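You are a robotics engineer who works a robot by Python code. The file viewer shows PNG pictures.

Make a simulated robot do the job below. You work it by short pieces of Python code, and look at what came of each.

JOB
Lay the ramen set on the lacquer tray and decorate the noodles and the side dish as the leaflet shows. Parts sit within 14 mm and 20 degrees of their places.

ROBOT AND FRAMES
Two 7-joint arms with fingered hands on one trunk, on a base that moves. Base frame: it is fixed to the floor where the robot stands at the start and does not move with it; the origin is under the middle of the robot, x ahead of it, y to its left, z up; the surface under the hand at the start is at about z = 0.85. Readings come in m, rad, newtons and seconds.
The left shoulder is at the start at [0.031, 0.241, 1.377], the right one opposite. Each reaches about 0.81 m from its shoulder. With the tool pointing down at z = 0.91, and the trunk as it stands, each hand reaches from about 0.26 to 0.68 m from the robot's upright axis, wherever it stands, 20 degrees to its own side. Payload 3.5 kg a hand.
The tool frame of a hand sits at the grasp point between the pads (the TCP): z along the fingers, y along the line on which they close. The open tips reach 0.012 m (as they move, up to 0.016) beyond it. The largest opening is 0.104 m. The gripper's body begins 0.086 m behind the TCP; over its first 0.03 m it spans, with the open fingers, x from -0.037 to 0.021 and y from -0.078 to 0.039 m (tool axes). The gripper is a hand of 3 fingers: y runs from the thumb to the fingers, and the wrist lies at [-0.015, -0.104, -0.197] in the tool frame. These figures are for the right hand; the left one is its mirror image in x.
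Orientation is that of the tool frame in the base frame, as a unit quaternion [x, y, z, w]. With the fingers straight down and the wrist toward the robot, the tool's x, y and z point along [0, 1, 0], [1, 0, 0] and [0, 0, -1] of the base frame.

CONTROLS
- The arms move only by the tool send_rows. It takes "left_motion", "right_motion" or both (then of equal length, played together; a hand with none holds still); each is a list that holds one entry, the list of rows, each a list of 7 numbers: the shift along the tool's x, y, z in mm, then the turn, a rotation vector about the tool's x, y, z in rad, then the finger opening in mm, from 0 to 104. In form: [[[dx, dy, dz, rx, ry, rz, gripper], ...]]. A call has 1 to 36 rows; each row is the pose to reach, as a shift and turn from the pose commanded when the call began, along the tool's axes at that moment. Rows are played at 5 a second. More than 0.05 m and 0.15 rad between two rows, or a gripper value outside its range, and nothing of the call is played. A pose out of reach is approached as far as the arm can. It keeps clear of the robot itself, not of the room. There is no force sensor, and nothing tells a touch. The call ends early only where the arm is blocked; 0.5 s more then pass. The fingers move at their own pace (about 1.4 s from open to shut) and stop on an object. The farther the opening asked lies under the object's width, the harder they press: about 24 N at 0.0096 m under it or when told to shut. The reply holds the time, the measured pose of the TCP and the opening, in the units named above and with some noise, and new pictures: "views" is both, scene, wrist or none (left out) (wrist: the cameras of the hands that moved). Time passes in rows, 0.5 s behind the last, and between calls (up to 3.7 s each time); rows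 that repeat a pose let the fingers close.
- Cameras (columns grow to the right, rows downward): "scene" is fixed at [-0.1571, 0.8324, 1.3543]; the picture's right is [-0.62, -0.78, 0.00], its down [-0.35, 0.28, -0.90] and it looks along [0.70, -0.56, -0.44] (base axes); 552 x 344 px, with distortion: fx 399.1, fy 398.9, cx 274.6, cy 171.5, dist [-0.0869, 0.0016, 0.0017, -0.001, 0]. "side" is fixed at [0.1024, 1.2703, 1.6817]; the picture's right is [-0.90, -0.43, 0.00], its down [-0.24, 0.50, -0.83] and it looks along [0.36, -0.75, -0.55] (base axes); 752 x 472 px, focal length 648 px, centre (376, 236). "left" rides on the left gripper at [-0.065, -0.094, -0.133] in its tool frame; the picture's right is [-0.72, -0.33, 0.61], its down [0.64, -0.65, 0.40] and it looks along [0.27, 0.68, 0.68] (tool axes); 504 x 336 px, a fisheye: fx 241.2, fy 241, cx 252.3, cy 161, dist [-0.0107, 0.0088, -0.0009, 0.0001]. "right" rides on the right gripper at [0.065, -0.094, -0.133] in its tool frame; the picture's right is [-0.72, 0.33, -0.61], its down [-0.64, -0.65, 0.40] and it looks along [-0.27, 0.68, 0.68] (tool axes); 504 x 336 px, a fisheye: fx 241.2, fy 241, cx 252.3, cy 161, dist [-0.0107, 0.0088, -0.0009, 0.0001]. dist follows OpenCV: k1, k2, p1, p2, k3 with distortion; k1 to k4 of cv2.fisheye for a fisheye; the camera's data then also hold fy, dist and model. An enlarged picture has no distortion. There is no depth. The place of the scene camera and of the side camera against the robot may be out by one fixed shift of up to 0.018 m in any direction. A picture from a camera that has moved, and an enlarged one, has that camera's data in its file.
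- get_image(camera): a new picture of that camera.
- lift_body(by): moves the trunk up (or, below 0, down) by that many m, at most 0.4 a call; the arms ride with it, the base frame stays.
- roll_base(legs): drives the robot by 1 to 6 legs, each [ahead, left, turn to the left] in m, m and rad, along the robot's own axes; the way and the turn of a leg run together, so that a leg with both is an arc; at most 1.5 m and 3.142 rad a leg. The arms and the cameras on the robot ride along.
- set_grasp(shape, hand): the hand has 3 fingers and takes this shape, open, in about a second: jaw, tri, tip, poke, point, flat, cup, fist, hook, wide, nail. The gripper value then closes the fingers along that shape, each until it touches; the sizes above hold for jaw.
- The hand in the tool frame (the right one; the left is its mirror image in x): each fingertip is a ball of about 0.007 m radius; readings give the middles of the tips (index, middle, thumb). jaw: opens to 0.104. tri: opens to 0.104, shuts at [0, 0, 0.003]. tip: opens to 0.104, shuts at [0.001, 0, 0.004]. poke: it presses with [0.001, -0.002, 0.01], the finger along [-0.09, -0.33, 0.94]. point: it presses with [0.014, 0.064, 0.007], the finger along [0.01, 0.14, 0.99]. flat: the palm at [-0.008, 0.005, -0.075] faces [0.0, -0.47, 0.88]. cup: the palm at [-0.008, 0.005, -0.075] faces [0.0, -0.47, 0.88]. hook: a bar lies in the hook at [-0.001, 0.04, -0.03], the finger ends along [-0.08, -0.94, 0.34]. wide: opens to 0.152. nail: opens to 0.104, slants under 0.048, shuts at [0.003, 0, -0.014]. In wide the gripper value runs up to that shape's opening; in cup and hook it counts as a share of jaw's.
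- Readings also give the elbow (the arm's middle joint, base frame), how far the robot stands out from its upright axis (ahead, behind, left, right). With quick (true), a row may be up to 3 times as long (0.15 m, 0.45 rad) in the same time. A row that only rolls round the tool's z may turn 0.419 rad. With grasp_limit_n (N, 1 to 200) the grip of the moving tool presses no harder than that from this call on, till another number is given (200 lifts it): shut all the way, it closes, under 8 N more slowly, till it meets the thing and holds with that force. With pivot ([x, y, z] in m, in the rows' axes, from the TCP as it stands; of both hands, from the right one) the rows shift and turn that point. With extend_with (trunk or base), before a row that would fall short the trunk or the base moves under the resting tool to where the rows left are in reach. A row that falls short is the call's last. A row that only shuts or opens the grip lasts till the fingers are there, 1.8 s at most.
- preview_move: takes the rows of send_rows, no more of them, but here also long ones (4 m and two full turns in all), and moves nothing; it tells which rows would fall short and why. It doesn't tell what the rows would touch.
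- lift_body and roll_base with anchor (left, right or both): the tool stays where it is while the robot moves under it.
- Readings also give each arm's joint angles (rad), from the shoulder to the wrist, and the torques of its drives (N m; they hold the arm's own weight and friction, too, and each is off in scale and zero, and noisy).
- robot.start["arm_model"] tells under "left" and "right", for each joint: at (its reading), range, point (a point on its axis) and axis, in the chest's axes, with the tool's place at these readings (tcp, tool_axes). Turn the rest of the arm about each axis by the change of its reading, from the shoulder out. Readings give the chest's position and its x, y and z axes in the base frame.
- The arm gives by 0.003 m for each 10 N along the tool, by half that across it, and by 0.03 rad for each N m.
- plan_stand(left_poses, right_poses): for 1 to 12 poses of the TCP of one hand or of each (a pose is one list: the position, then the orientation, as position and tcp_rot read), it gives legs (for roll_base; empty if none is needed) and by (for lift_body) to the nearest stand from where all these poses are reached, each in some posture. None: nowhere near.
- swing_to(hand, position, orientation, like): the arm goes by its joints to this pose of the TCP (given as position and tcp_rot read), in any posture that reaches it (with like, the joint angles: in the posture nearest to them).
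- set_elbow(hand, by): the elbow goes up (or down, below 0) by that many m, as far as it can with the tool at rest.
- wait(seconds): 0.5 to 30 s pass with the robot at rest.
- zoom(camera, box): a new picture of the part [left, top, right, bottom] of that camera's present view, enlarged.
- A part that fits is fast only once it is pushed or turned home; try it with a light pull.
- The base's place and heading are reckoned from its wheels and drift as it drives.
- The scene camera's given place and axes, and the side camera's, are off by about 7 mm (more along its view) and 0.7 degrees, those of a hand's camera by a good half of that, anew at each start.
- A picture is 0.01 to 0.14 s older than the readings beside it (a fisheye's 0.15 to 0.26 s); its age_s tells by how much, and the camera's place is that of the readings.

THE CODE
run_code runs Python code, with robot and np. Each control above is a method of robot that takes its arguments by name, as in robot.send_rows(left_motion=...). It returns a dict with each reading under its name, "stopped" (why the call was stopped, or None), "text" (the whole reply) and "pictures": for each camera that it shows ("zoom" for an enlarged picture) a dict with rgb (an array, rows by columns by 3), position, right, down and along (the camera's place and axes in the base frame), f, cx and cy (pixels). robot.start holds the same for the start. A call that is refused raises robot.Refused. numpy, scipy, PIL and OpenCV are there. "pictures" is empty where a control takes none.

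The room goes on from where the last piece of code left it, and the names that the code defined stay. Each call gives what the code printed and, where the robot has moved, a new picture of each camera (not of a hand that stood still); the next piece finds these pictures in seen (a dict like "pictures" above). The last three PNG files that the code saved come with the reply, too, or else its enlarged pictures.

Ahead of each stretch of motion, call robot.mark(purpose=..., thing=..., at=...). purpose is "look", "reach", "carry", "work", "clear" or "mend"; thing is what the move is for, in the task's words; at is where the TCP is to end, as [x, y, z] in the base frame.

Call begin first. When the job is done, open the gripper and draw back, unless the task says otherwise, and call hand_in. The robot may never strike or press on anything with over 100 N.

Request:
begin()

```text
The code runs in /workdir/runs/start0.
time_s: 0.0
left_position: [0.3837, 0.1423, 1.1154]
left_tcp_rot: [0.707, 0.707, 0.001, 0.0]
left_width: 0.1035
left_shape: jaw
left_fingertips: [[-0.0054, 0.0578, 0.0031], [0.0109, 0.0589, 0.0045], [-0.0006, -0.0588, 0.002]]
left_joint angles: [0.288, 0.058, -0.379, 2.382, -0.101, -1.998, 0.33]
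left_joint torques: [7.31, -1.48, 1.12, 3.93, -0.16, 0.6, 0.02]
left_elbow: [0.1336, 0.244, 1.0926]
right_position: [0.4539, -0.1856, 1.1247]
right_tcp_rot: [0.707, 0.707, 0.0, 0.0]
right_width: 0.1035
right_shape: jaw
right_fingertips: [[0.0056, 0.0582, 0.0024], [-0.0109, 0.0592, 0.0042], [0.0, -0.0593, 0.0019]]
right_joint angles: [0.468, 0.227, -0.295, 2.157, 0.159, -1.885, 0.387]
right_joint torques: [9.17, 0.42, 1.57, 2.92, -0.16, 0.68, 0.19]
right_elbow: [0.1795, -0.2985, 1.1207]
trunk travel left (down, up): [-0.472, 0.282]
robot x, y, heading: [-0.0021, -0.0061, -0.001]
stands out: [0.53, 0.24, 0.311, 0.362]
chest position: [0.0116, -0.0, 1.3773]
chest axes: [[0.9995, 0.0, -0.0311], [0.0, 1.0, 0.0], [0.0311, 0.0, 0.9995]]
at 0 s; pictures: scene, right, left, side
```

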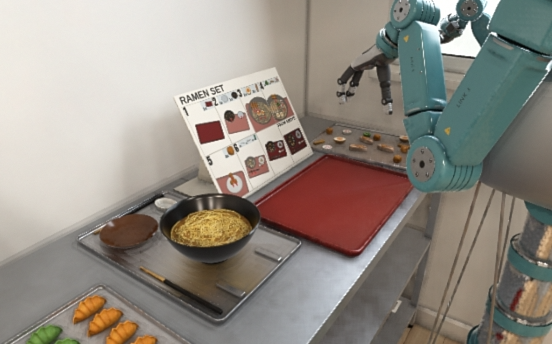

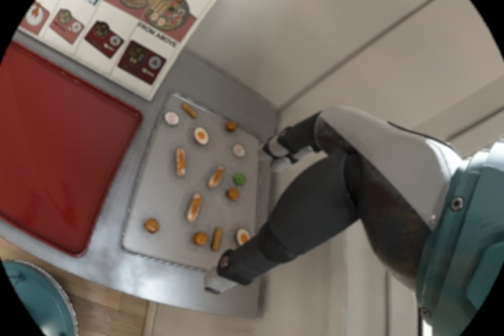

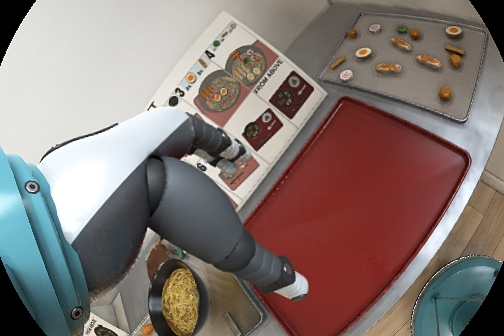

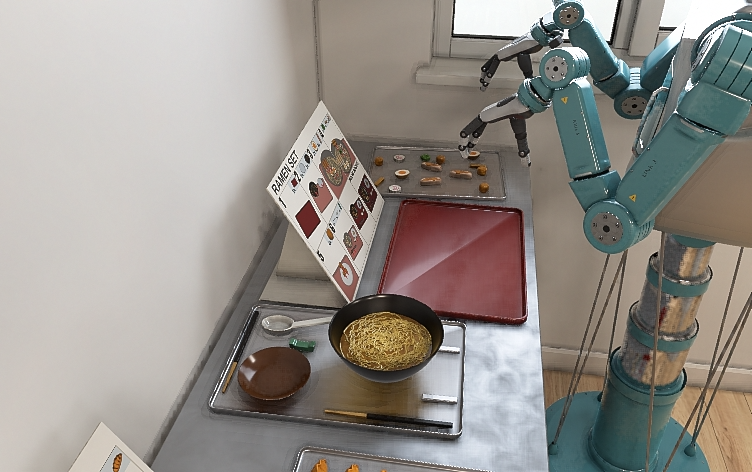

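```python
print(robot.start.keys())
for k,v in robot.start['pictures'].items():
    print(k,{a:(b if a!='rgb' else b.shape) for a,b in v.items()})
print(robot.start['arm_model'])
from PIL import Image
r=robot.zoom(camera='scene',box=[170,60,320,200])
print({a:(b if a!='rgb' else b.shape) for a,b in r['pictures']['zoom'].items()})
```

```text
dict_keys(['stopped', 'text', 'time_s', 'left_position', 'left_tcp_rot', 'left_width', 'left_shape', 'left_fingertips', 'left_joint angles', 'left_joint torques', 'left_elbow', 'right_position', 'right_tcp_rot', 'right_width', 'right_shape', 'right_fingertips', 'right_joint angles', 'right_joint torques', 'right_elbow', 'trunk travel left (down, up)', 'robot x, y, heading', 'stands out', 'chest position', 'chest axes', 'pictures', 'arm_model'])
scene {'position': array([-0.1571,  0.8324,  1.3543]), 'right': array([-0.6219, -0.7831,  0.    ]), 'down': array([-0.3469,  0.2755, -0.8965]), 'along': array([ 0.7021, -0.5575, -0.443 ]), 'f': 399.1, 'cx': 274.6, 'cy': 171.5, 'fy': 398.9, 'dist': array([-0.0869,  0.0016,  0.0017, -0.001 ,  0.    ]), 'model': 'radial', 'age_s': 0.051, 'rgb': (344, 552, 3)}
right {'position': array([ 0.3602, -0.119 ,  1.2564]), 'right': array([ 0.3273, -0.7189,  0.6133]), 'down': array([-0.6524, -0.6414, -0.4037]), 'along': array([ 0.6836, -0.268 , -0.6789]), 'f': 241.2, 'cx': 252.3, 'cy': 161.0, 'fy': 241.0, 'dist': array([-0.0107,  0.0088, -0.0009,  0.0001]), 'model': 'fisheye', 'age_s': 0.222, 'rgb': (336, 504, 3)}
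left {'position': array([0.2905, 0.0795, 1.2481]), 'right': array([-0.3253, -0.7194, -0.6137]), 'down': array([-0.6534,  0.6402, -0.404 ]), 'along': array([ 0.6835,  0.2696, -0.6784]), 'f': 241.2, 'cx': 252.3, 'cy': 161.0, 'fy': 241.0, 'dist': array([-0.0107,  0.0088, -0.0009,  0.0001]), 'model': 'fisheye', 'age_s': 0.226, 'rgb': (336, 504, 3)}
side {'position': array([0.1024, 1.2703, 1.6817]), 'right': array([-0.9013, -0.4331,  0.    ]), 'down': array([-0.2403,  0.5   , -0.832 ]), 'along': array([ 0.3603, -0.7499, -0.5548]), 'f': 648.4, 'cx': 376.0, 'cy': 236.0, 'age_s': 0.043, 'rgb': (472, 752, 3)}
{'left': {'at': [0.28833, 0.05707, -0.37856, 2.38307, -0.10053, -1.99927, 0.33039], 'range': [[-1.15192, 2.96706], [-0.40143, 2.56563], [-2.56563, 2.56563], [0.03491, 2.51327], [-2.86234, 2.86234], [-2.00713, 2.00713], [-3.00197, 3.00197]], 'point': [[0.02, 0.1735, 0.0], [0.02, 0.2405, 0.0], [0.0457, 0.2457, -0.0866], [0.1314, 0.2471, -0.2817], [0.1923, 0.2143, -0.2187], [0.2701, 0.1584, -0.0554], [0.3045, 0.1584, -0.0983]], 'axis': [[0.0, -1.0, 0.0], [0.9587, 0.0, 0.2843], [-0.2838, -0.0571, 0.9572], [-0.3393, -0.9277, -0.156], [-0.4109, 0.2953, -0.8625], [-0.2526, -0.9459, -0.2035], [-0.6261, -0.0006, 0.7797]], 'slides': [False, False, False, False, False, False, False], 'tcp': [0.3805, 0.1434, -0.2493], 'tool_axes': [[-0.0005, 1.0, 0.0004], [0.9995, 0.0004, 0.0308], [0.0308, 0.0004, -0.9995]]}, 'right': {'at': [0.46775, 0.22637, -0.29479, 2.15793, 0.15813, -1.88548, 0.38834], 'range': [[-1.15192, 2.96706], [-0.40143, 2.56563], [-2.56563, 2.56563], [0.03491, 2.51327], [-2.86234, 2.86234], [-2.00713, 2.00713], [-3.00197, 3.00197]], 'point': [[0.02, -0.1735, 0.0], [0.02, -0.2405, 0.0], [0.0598, -0.2608, -0.0787], [0.1779, -0.3001, -0.2516], [0.2463, -0.2689, -0.1959], [0.3395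, -0.2007, -0.0458], [0.3739, -0.2007, -0.0887]], 'axis': [[0.0, -1.0, 0.0], [-0.8926, 0.0, -0.4509], [0.4394, -0.2244, -0.8698], [0.1625, -0.9325, 0.3227], [0.4921, 0.36, 0.7926], [0.2951, -0.9255, 0.2372], [0.6264, 0.0, -0.7795]], 'slides': [False, False, False, False, False, False, False], 'tcp': [0.45, -0.1856, -0.2397], 'tool_axes': [[0.0, 1.0, 0.0], [0.9995, 0.0, 0.0312], [0.0312, 0.0, -0.9995]]}}
{'position': array([-0.1571,  0.8324,  1.3543]), 'right': array([-0.6219, -0.7831,  0.    ]), 'down': array([-0.3469,  0.2755, -0.8965]), 'along': array([ 0.7021, -0.5575, -0.443 ]), 'f': 975.2, 'cx': 349.3, 'cy': 276.5, 'age_s': 0.051, 'rgb': (347, 552, 3)}
at 0 s; pictures: 002_zoom.png
```

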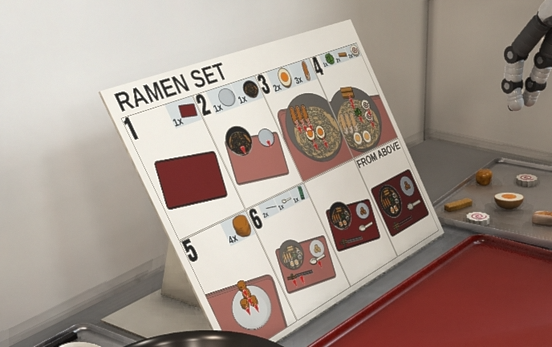

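```python
import cv2
Z={}
def zm(cam,box,name=None):
    r=robot.zoom(camera=cam,box=box)
    p=r['pictures']['zoom']
    if name: Z[name]=p
    return p
def save(img,name,scale=1):
    im=Image.fromarray(img)
    if scale!=1: im=im.resize((int(im.width*scale),int(im.height*scale)),Image.BICUBIC)
    im.save(name)
p=zm('scene',[195,75,260,125],'a');save(p['rgb'],'a.png',2)
p=zm('scene',[235,70,305,135],'b');save(p['rgb'],'b.png',2)
p=zm('scene',[235,115,315,185],'c');save(p['rgb'],'c.png',2)
```

```text
at 0 s; pictures: a.png, b.png, c.png
```

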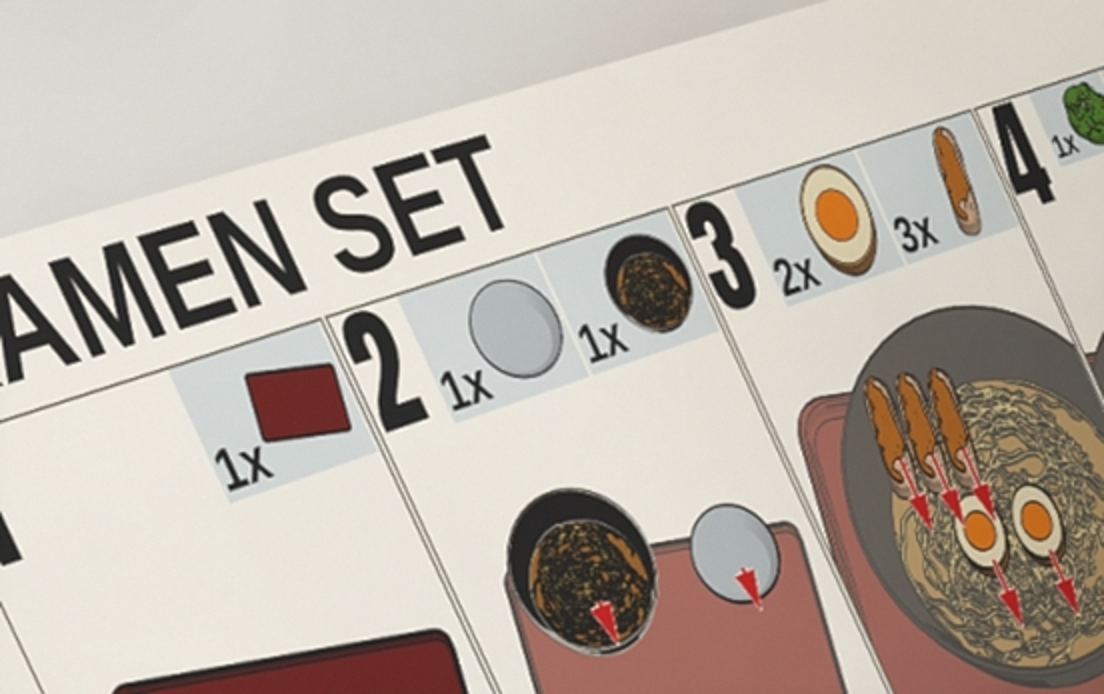

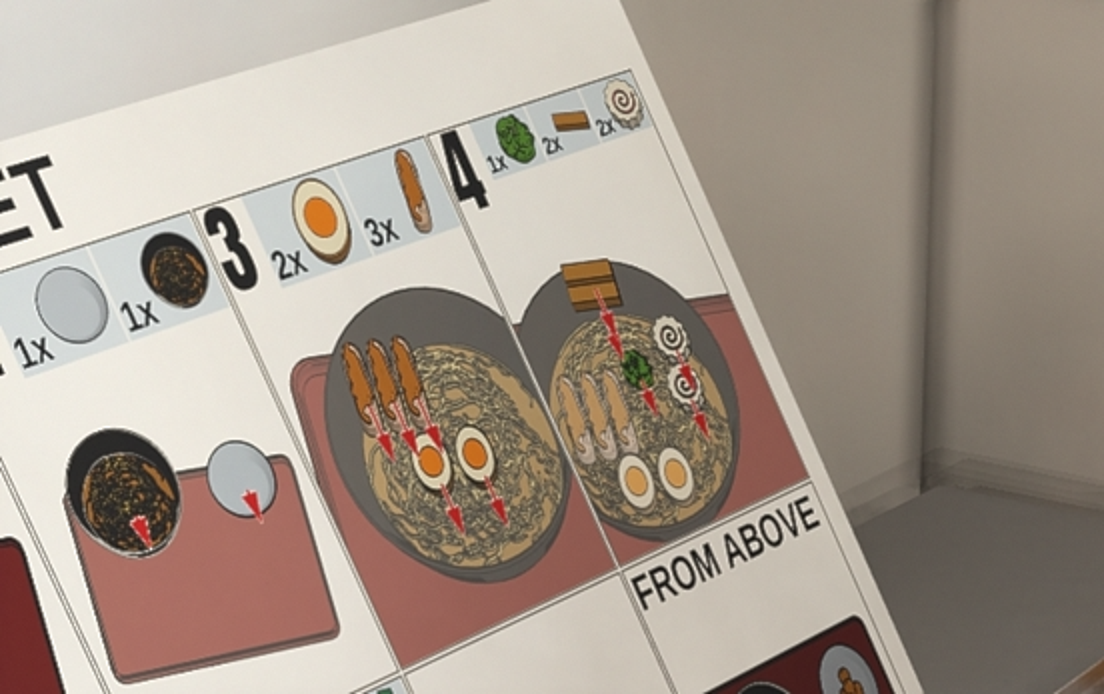

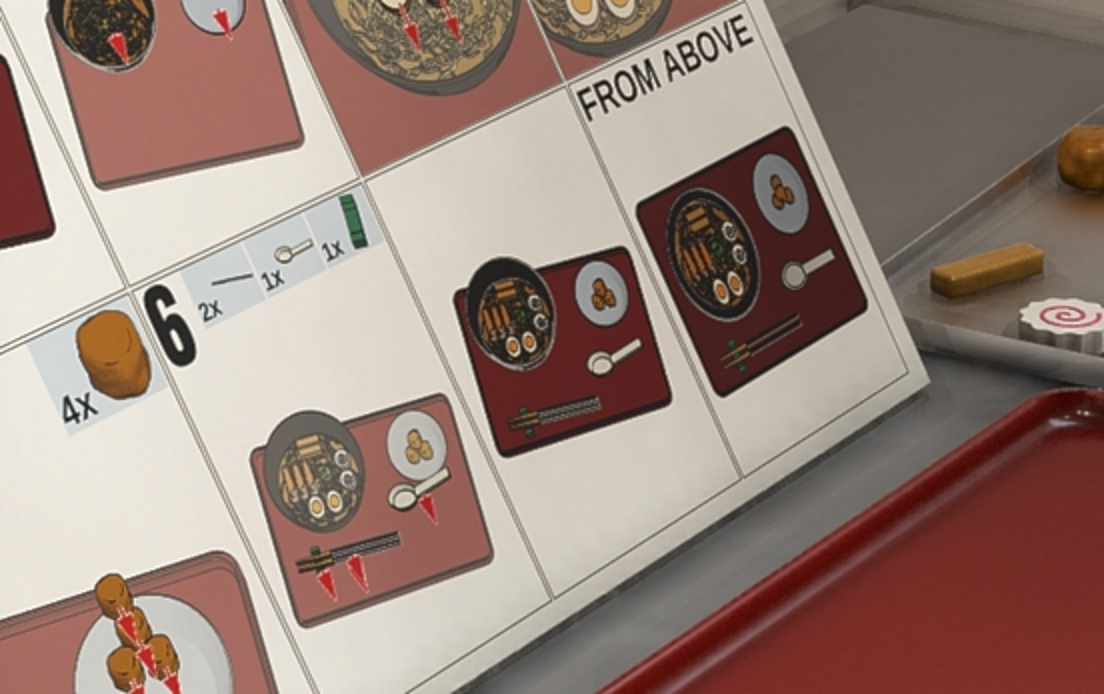

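```python
p=zm('left',[255,60,330,130],'la');save(p['rgb'],'a.png',2)
p=zm('right',[105,25,185,95],'ra');save(p['rgb'],'b.png',2)
p=zm('left',[190,20,290,120],'lb');save(p['rgb'],'c.png',2)
for k in ['la','ra','lb']: print({a:(b if a!='rgb' else b.shape) for a,b in Z[k].items()})
```

```text
{'position': array([0.2905, 0.0795, 1.2481]), 'right': array([-0.3253, -0.7194, -0.6137]), 'down': array([-0.6534,  0.6402, -0.404 ]), 'along': array([ 0.6835,  0.2696, -0.6784]), 'f': 1458.7, 'cx': -16.8, 'cy': 685.1, 'age_s': 0.226, 'rgb': (504, 504, 3)}
{'position': array([ 0.3602, -0.119 ,  1.2564]), 'right': array([ 0.3273, -0.7189,  0.6133]), 'down': array([-0.6524, -0.6414, -0.4037]), 'along': array([ 0.6836, -0.268 , -0.6789]), 'f': 977.6, 'cx': 791.8, 'cy': 759.3, 'age_s': 0.222, 'rgb': (504, 504, 3)}
{'position': array([0.2905, 0.0795, 1.2481]), 'right': array([-0.3253, -0.7194, -0.6137]), 'down': array([-0.6534,  0.6402, -0.404 ]), 'along': array([ 0.6835,  0.2696, -0.6784]), 'f': 985.9, 'cx': 312.1, 'cy': 673.6, 'age_s': 0.226, 'rgb': (504, 504, 3)}
at 0 s; pictures: a.png, b.png, c.png
```

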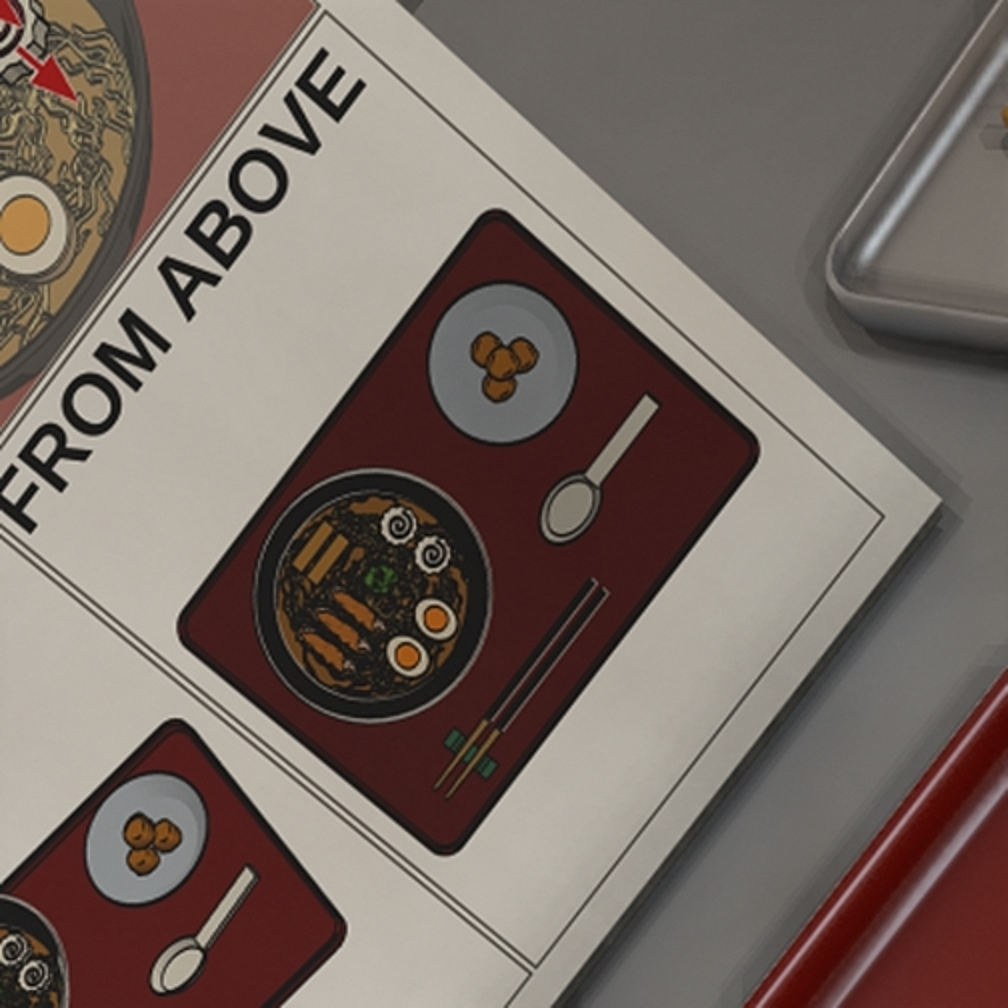

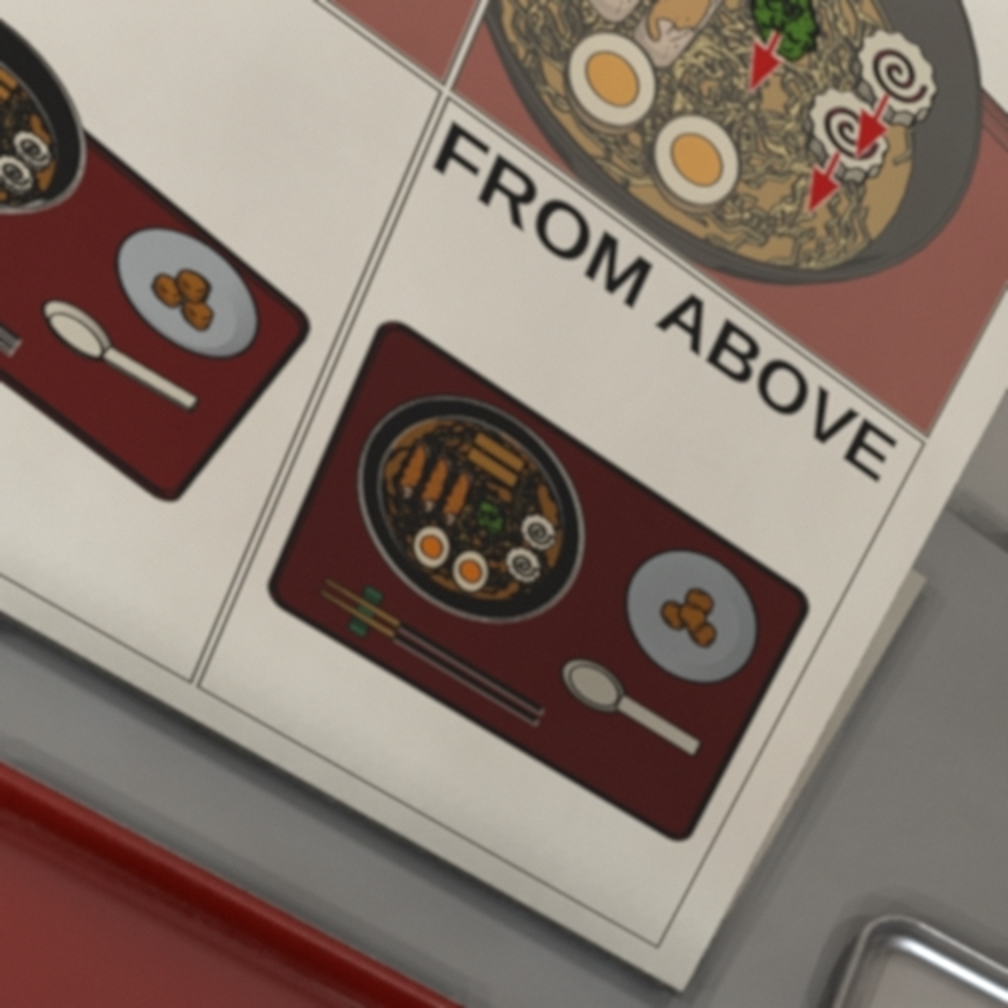

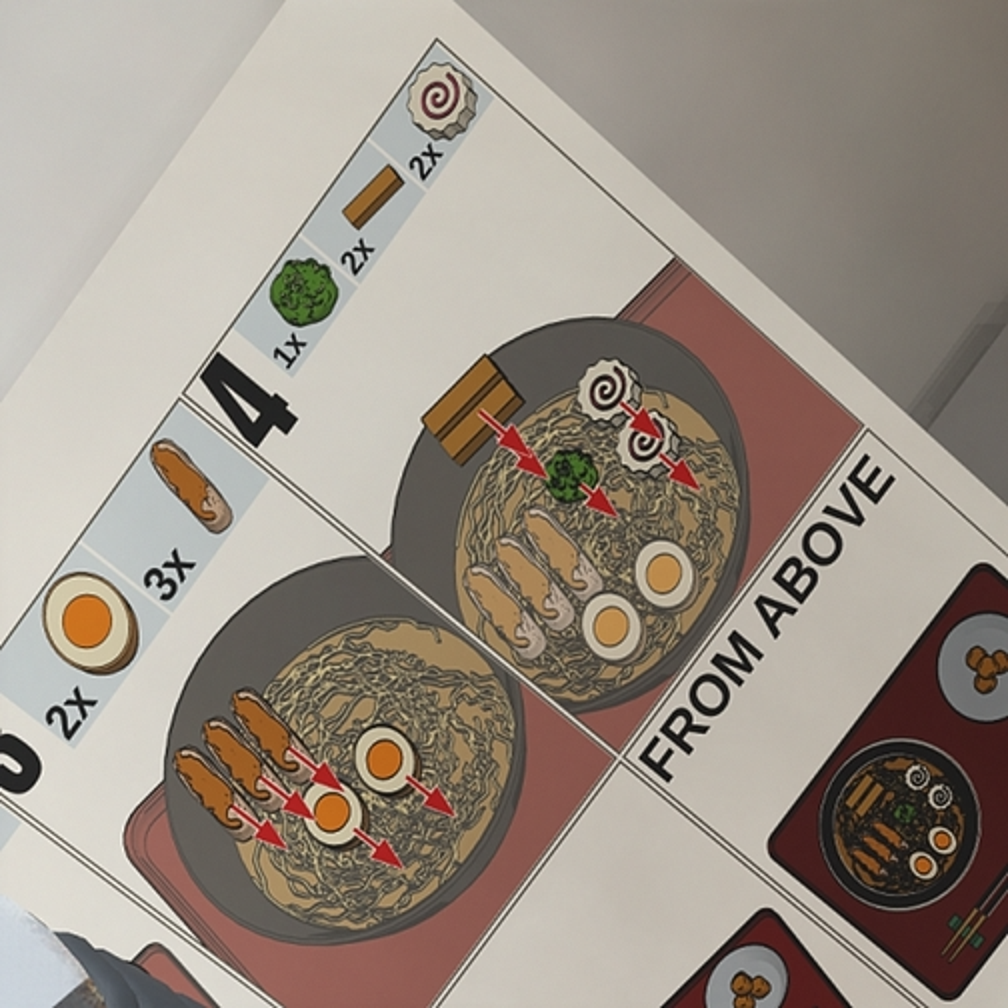

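```python
p=zm('side',[195,270,480,450],'s1');save(p['rgb'],'a.png',1.7)
p=zm('scene',[65,170,315,330],'sc1');save(p['rgb'],'b.png',2)
p=zm('side',[355,130,520,215],'s2');save(p['rgb'],'c.png',1.7)
```

```text
at 0 s; pictures: a.png, b.png, c.png
```

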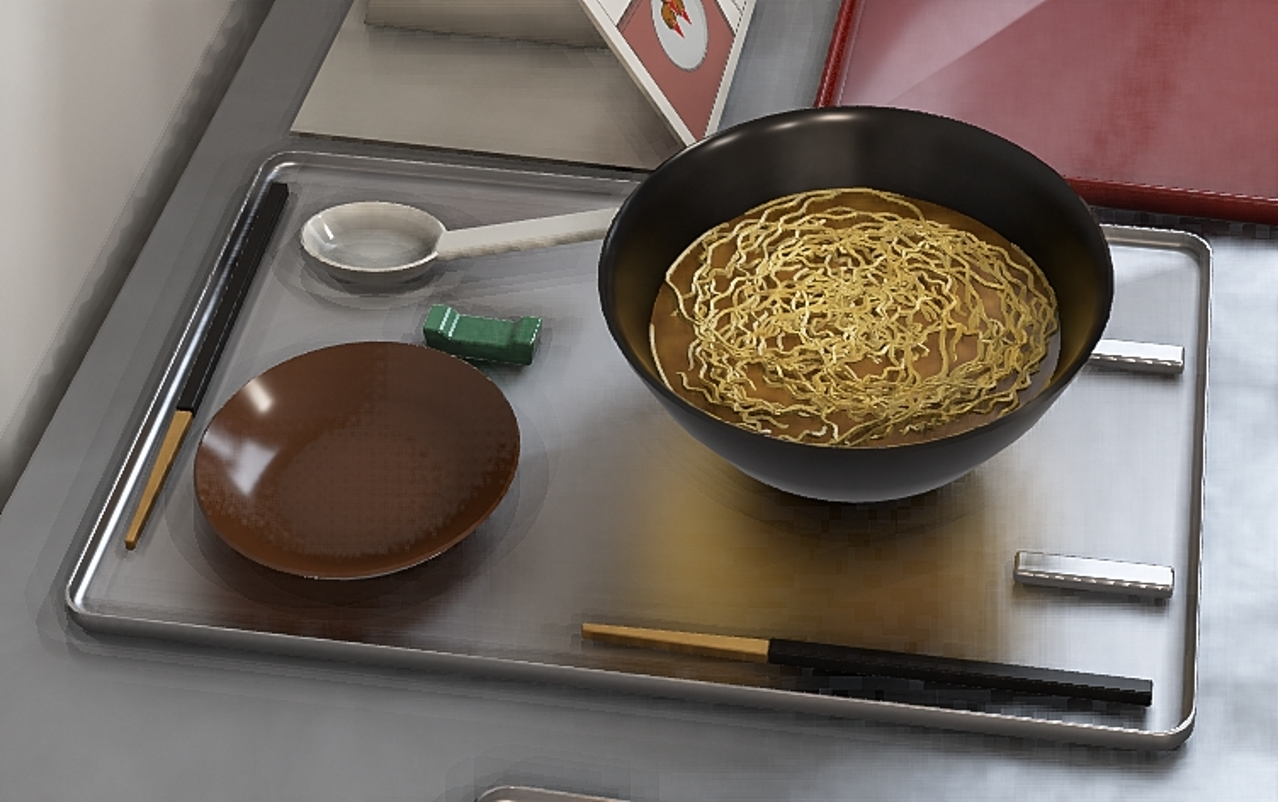

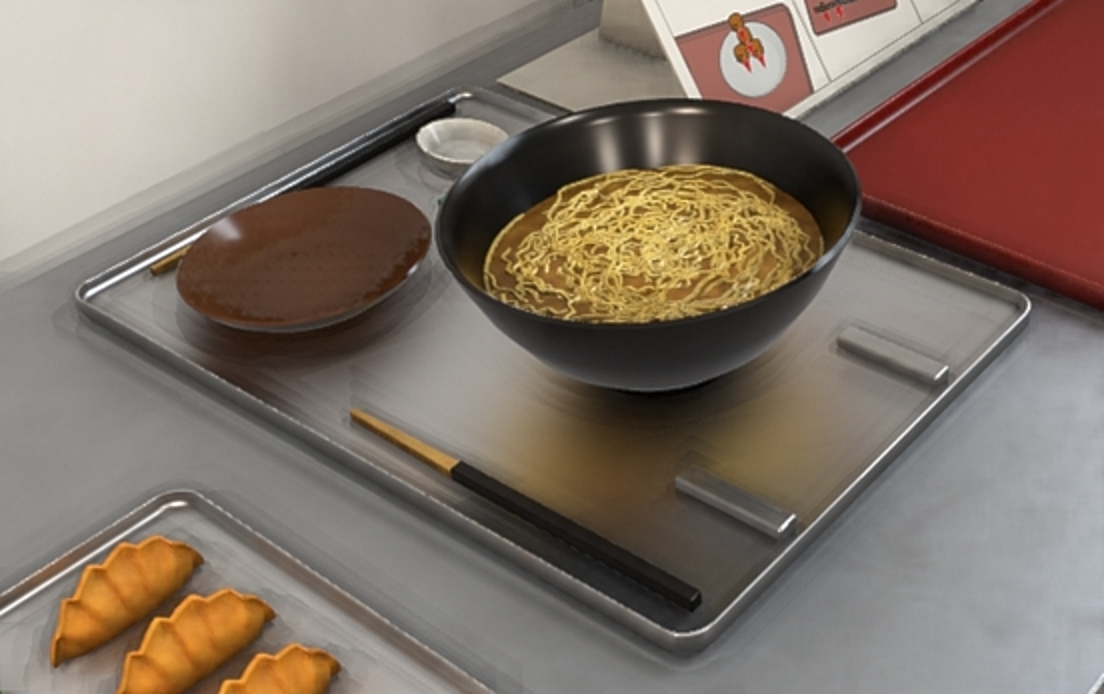

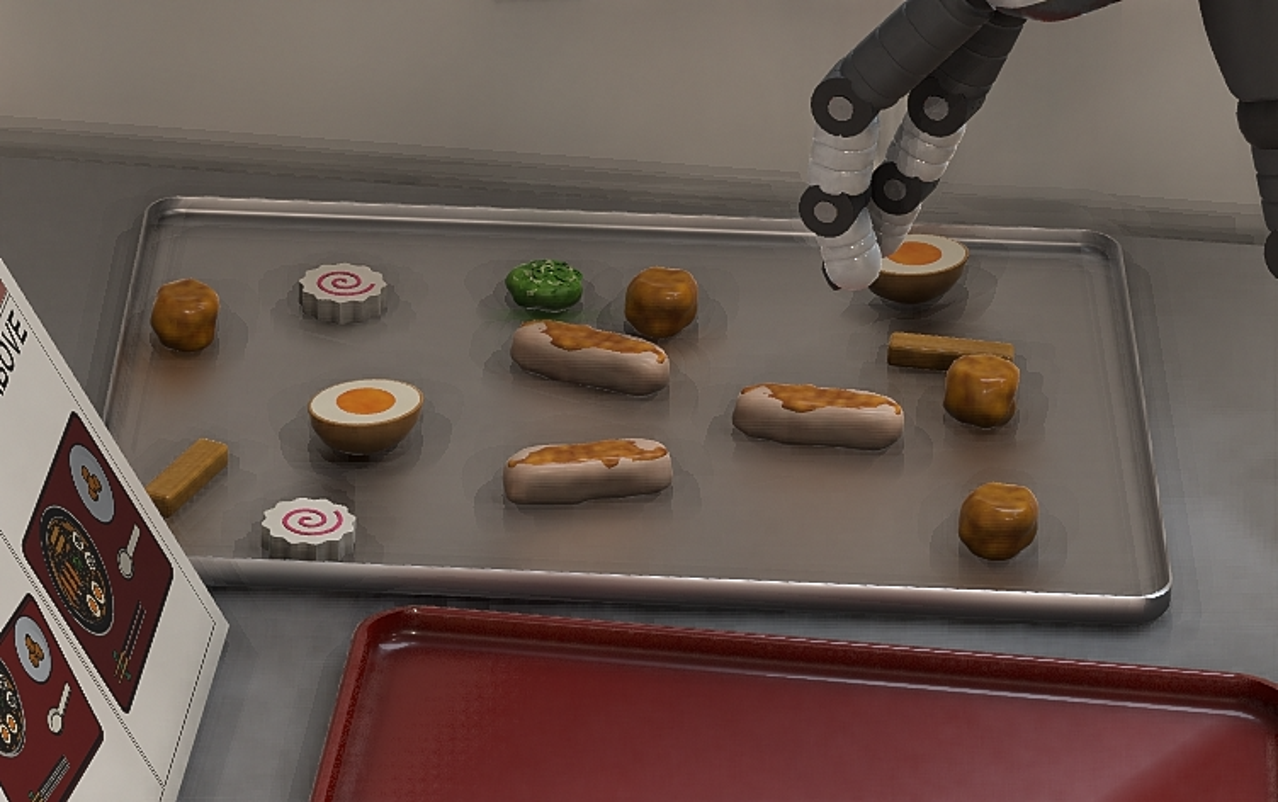

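```python
p=zm('left',[320,5,490,130],'lt');save(p['rgb'],'a.png',2)
p=zm('right',[115,85,280,280],'rt');save(p['rgb'],'b.png',2)
p=zm('scene',[195,135,285,200],'sc5');save(p['rgb'],'c.png',2)
```

```text
at 0 s; pictures: a.png, b.png, c.png
```

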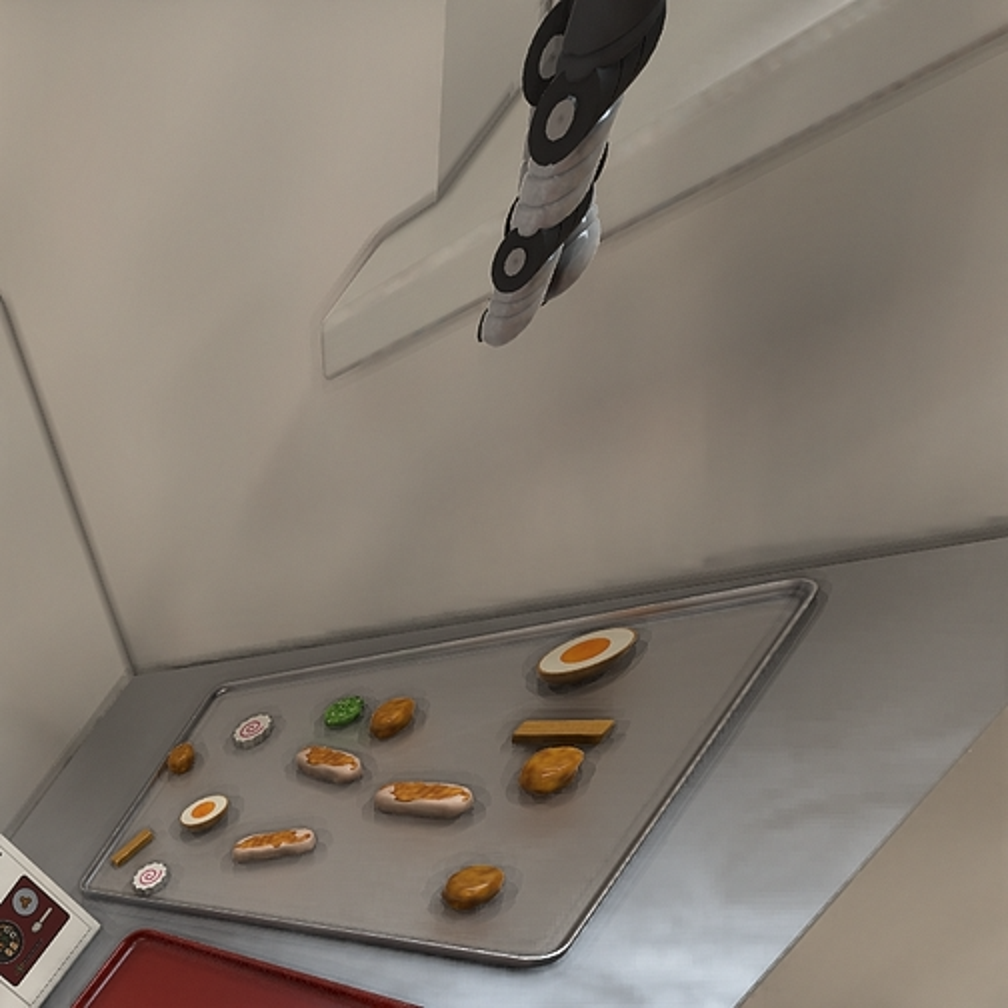

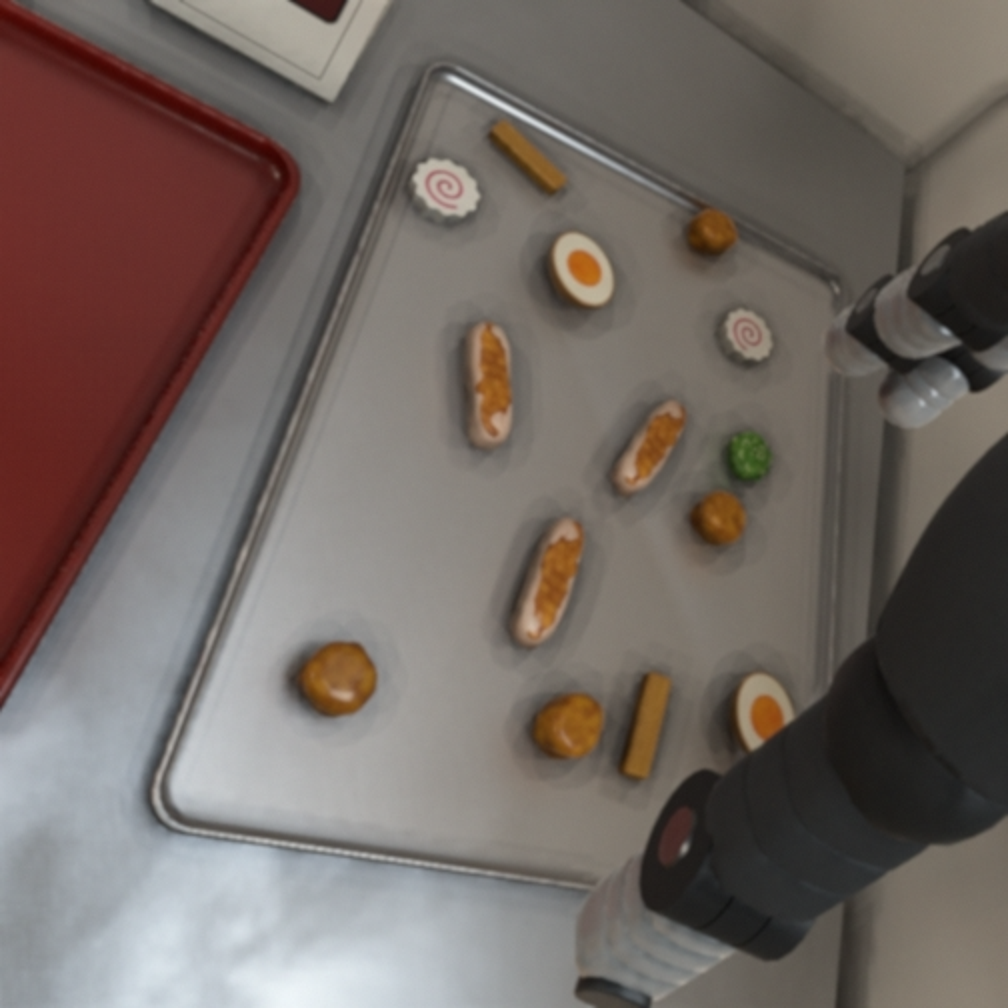

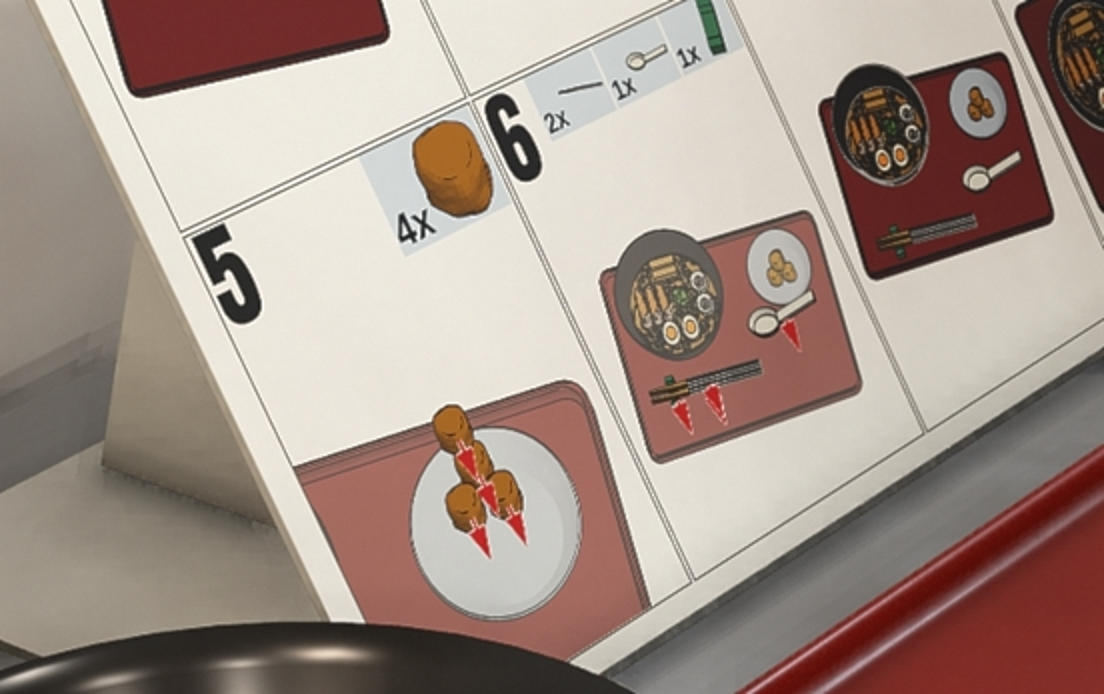

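```python
from scipy.spatial.transform import Rotation as Rot
from scipy.optimize import least_squares
from PIL import ImageDraw
def proj(p,X):
    X=np.asarray(X,float); d=X-p['position']
    x=d@p['right'];y=d@p['down'];z=d@p['along']
    fy=p.get('fy',p['f'])
    m=p.get('model')
    if m=='fisheye':
        r=np.hypot(x,y);th=np.arctan2(r,z);k=p['dist']
        td=th*(1+k[0]*th**2+k[1]*th**4+k[2]*th**6+k[3]*th**8)
        s=td/np.maximum(r,1e-9)
        return np.stack([p['cx']+p['f']*x*s,p['cy']+fy*y*s],-1)
    z=np.maximum(z,1e-4)
    a=x/z;b=y/z
    if m=='radial':
        k1,k2,p1,p2,k3=p['dist'];r2=a*a+b*b;g=1+k1*r2+k2*r2*r2+k3*r2**3
        a,b=a*g+2*p1*a*b+p2*(r2+2*a*a),b*g+p1*(r2+2*b*b)+2*p2*a*b
    return np.stack([p['cx']+p['f']*a,p['cy']+fy*b],-1)
def ray(p,uv):
    u,v=uv;fy=p.get('fy',p['f']);m=p.get('model')
    a=(u-p['cx'])/p['f'];b=(v-p['cy'])/fy
    if m=='fisheye':
        td=np.hypot(a,b);th=td;k=p['dist']
        for _ in range(20): th=td/(1+k[0]*th**2+k[1]*th**4+k[2]*th**6+k[3]*th**8)
        s=np.sin(th)/max(td,1e-9);d=np.array([a*s,b*s,np.cos(th)])
    else:
        if m=='radial':
            k1,k2,p1,p2,k3=p['dist'];a0,b0=a,b
            for _ in range(20):
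                r2=a*a+b*b;g=1+k1*r2+k2*r2*r2
                a,b=(a0-2*p1*a*b-p2*(r2+2*a*a))/g,(b0-p1*(r2+2*b*b)-2*p2*a*b)/g
        d=np.array([a,b,1.])
    w=d[0]*p['right']+d[1]*p['down']+d[2]*p['along']
    return w/np.linalg.norm(w)
def onz(p,uv,z):
    d=ray(p,uv);return p['position']+d*(z-p['position'][2])/d[2]
def tri(obs):
    A=np.zeros((3,3));b=np.zeros(3)
    for p,uv in obs:
        d=ray(p,uv);M=np.eye(3)-np.outer(d,d);A+=M;b+=M@p['position']
    X=np.linalg.solve(A,b)
    e=[np.linalg.norm(np.cross(X-p['position'],ray(p,uv))) for p,uv in obs]
    return X,np.round(np.array(e)*1000,1)
def ortho(p,x0,x1,y0,y1,z,res=0.0005,grid=0.05,name=None,marks=()):
    # picture: up = +x, left = +y
    xs=np.arange(x1,x0,-res)-res/2;ys=np.arange(y1,y0,-res)-res/2
    X,Y=np.meshgrid(xs,ys,indexing='ij')
    uv=proj(p,np.stack([X,Y,np.full_like(X,z)],-1))-0.5
    im=cv2.remap(p['rgb'],uv[...,0].astype('f4'),uv[...,1].astype('f4'),cv2.INTER_CUBIC)
    I=Image.fromarray(im);D=ImageDraw.Draw(I,'RGBA')
    if grid:
        for x in np.arange(np.ceil(x0/grid)*grid,x1,grid):
            r=(x1-x)/res;D.line([(0,r),(I.width,r)],fill=(0,255,255,70));D.text((2,r+1),'%.2f'%x,fill=(0,255,255,255))
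        for y in np.arange(np.ceil(y0/grid)*grid,y1,grid):
            c=(y1-y)/res;D.line([(c,0),(c,I.height)],fill=(0,255,255,70));D.text((c+2,2),'%.2f'%y,fill=(0,255,255,255))
    for m in marks:
        r=(x1-m[0])/res;c=(y1-m[1])/res;D.line([(c-6,r),(c+6,r)],fill=(255,0,255,255));D.line([(c,r-6),(c,r+6)],fill=(255,0,255,255))
    if name:I.save(name)
    return np.array(I)
S=robot.start['pictures']
ortho(S['side'],0.2,0.9,-0.6,0.9,0.85,0.001,0.1,'a.png')
ortho(S['left'],0.2,0.9,-0.6,0.9,0.85,0.001,0.1,'b.png')
ortho(S['right'],0.2,0.9,-0.6,0.9,0.85,0.001,0.1,'c.png');
```

```text
at 0 s; pictures: a.png, b.png, c.png
```

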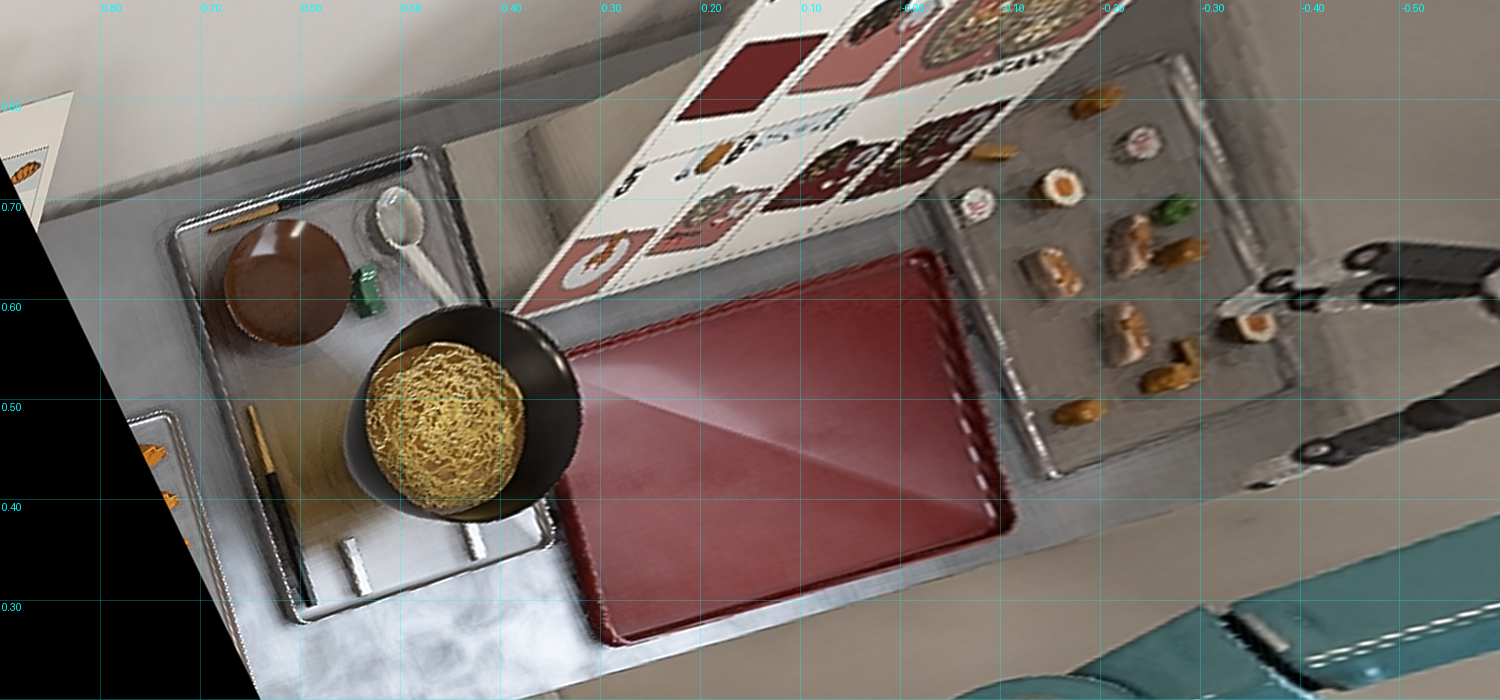

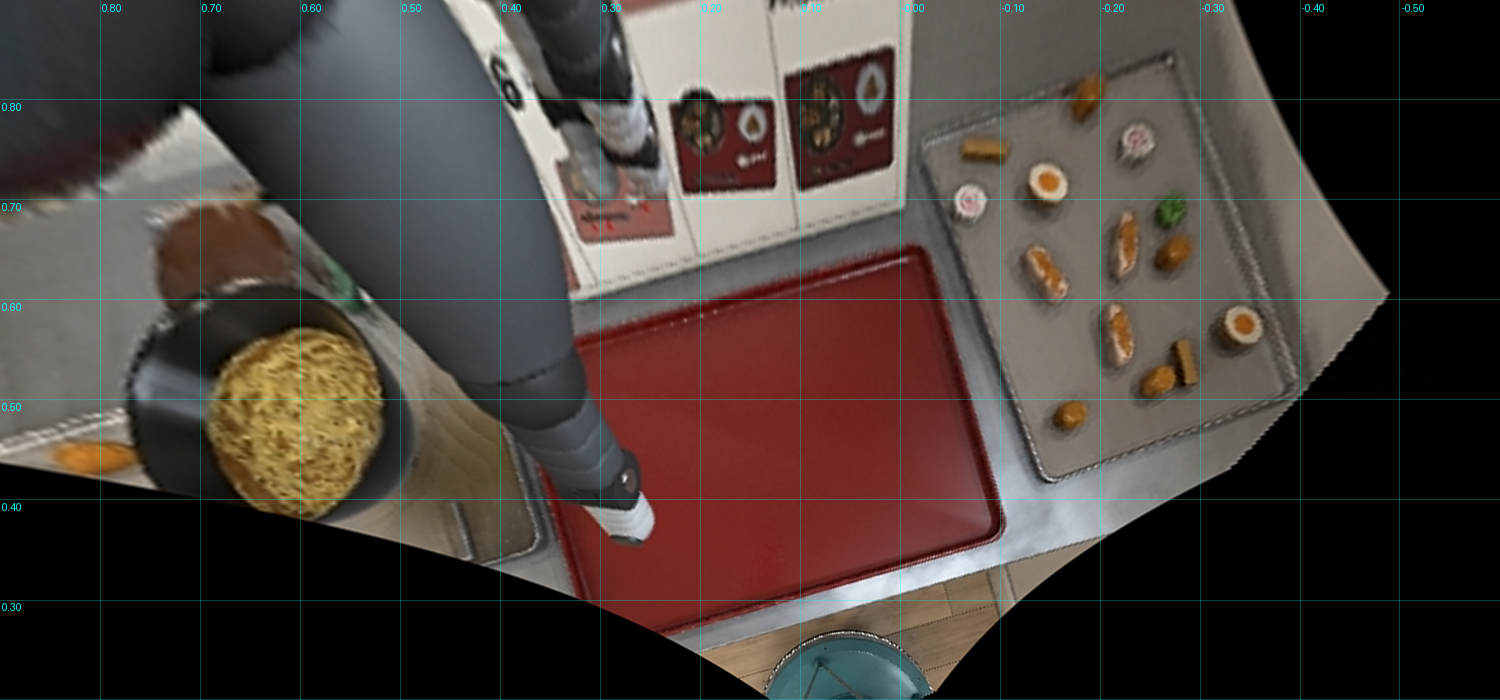

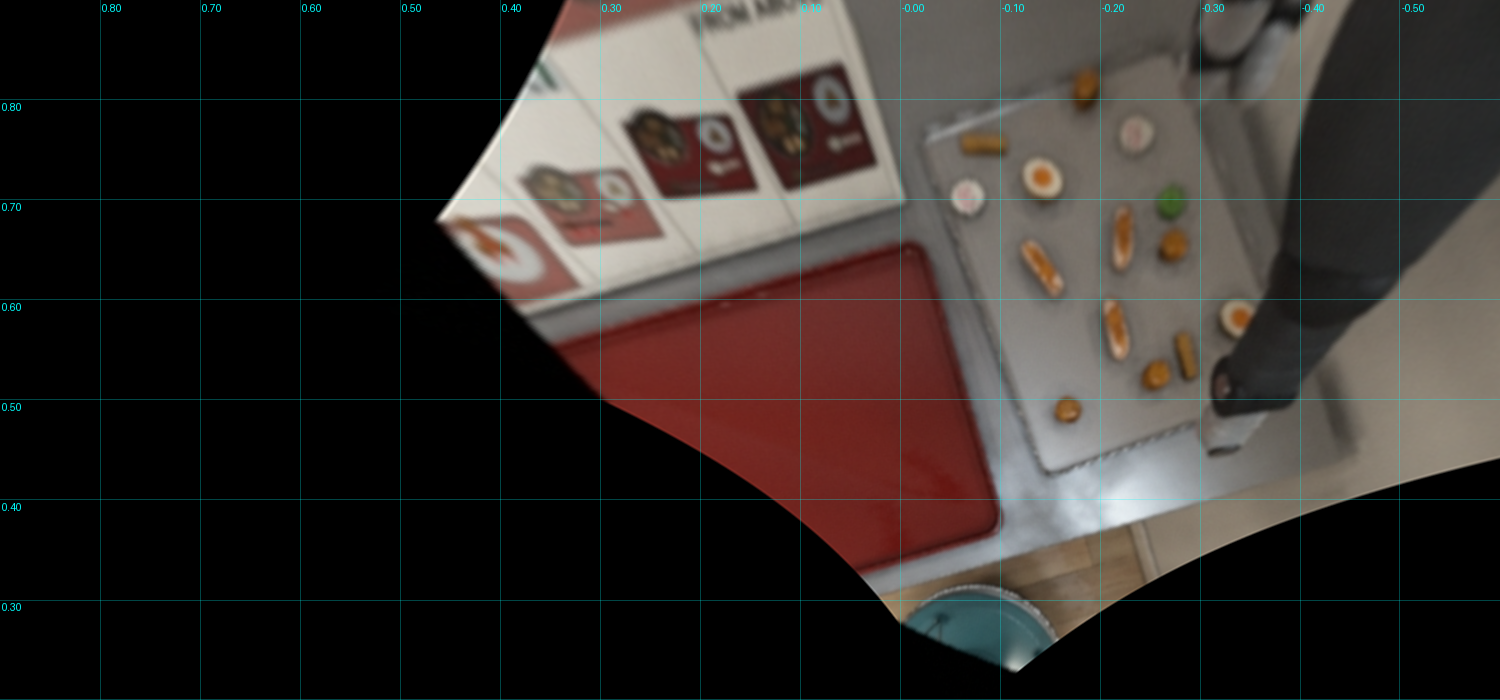

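```python
for i in range(3):
    r=robot.get_image(camera='left')
    print({k:v for k,v in r.items() if k not in('pictures','text')}); print(r['pictures']['left']['position'],r['pictures']['left']['along'])
print(r['text'])
# leaflet corners from the scene zoom and the side picture
p=zm('side',[255,90,400,310],'sl');save(p['rgb'],'a.png',2);print(p['rgb'].shape)
p=zm('scene',[165,55,325,205],'scl');save(p['rgb'],'b.png',2);print(p['rgb'].shape)
```

```text
{'stopped': None, 'taken': ''}
[0.2905 0.0795 1.2481] [ 0.6835  0.2696 -0.6784]
{'stopped': None, 'taken': ''}
[0.2905 0.0795 1.2481] [ 0.6835  0.2696 -0.6784]
{'stopped': None, 'taken': ''}
[0.2905 0.0795 1.2481] [ 0.6835  0.2696 -0.6784]
taken
(472, 752, 3)
(347, 552, 3)
at 0 s; pictures: a.png, b.png
```

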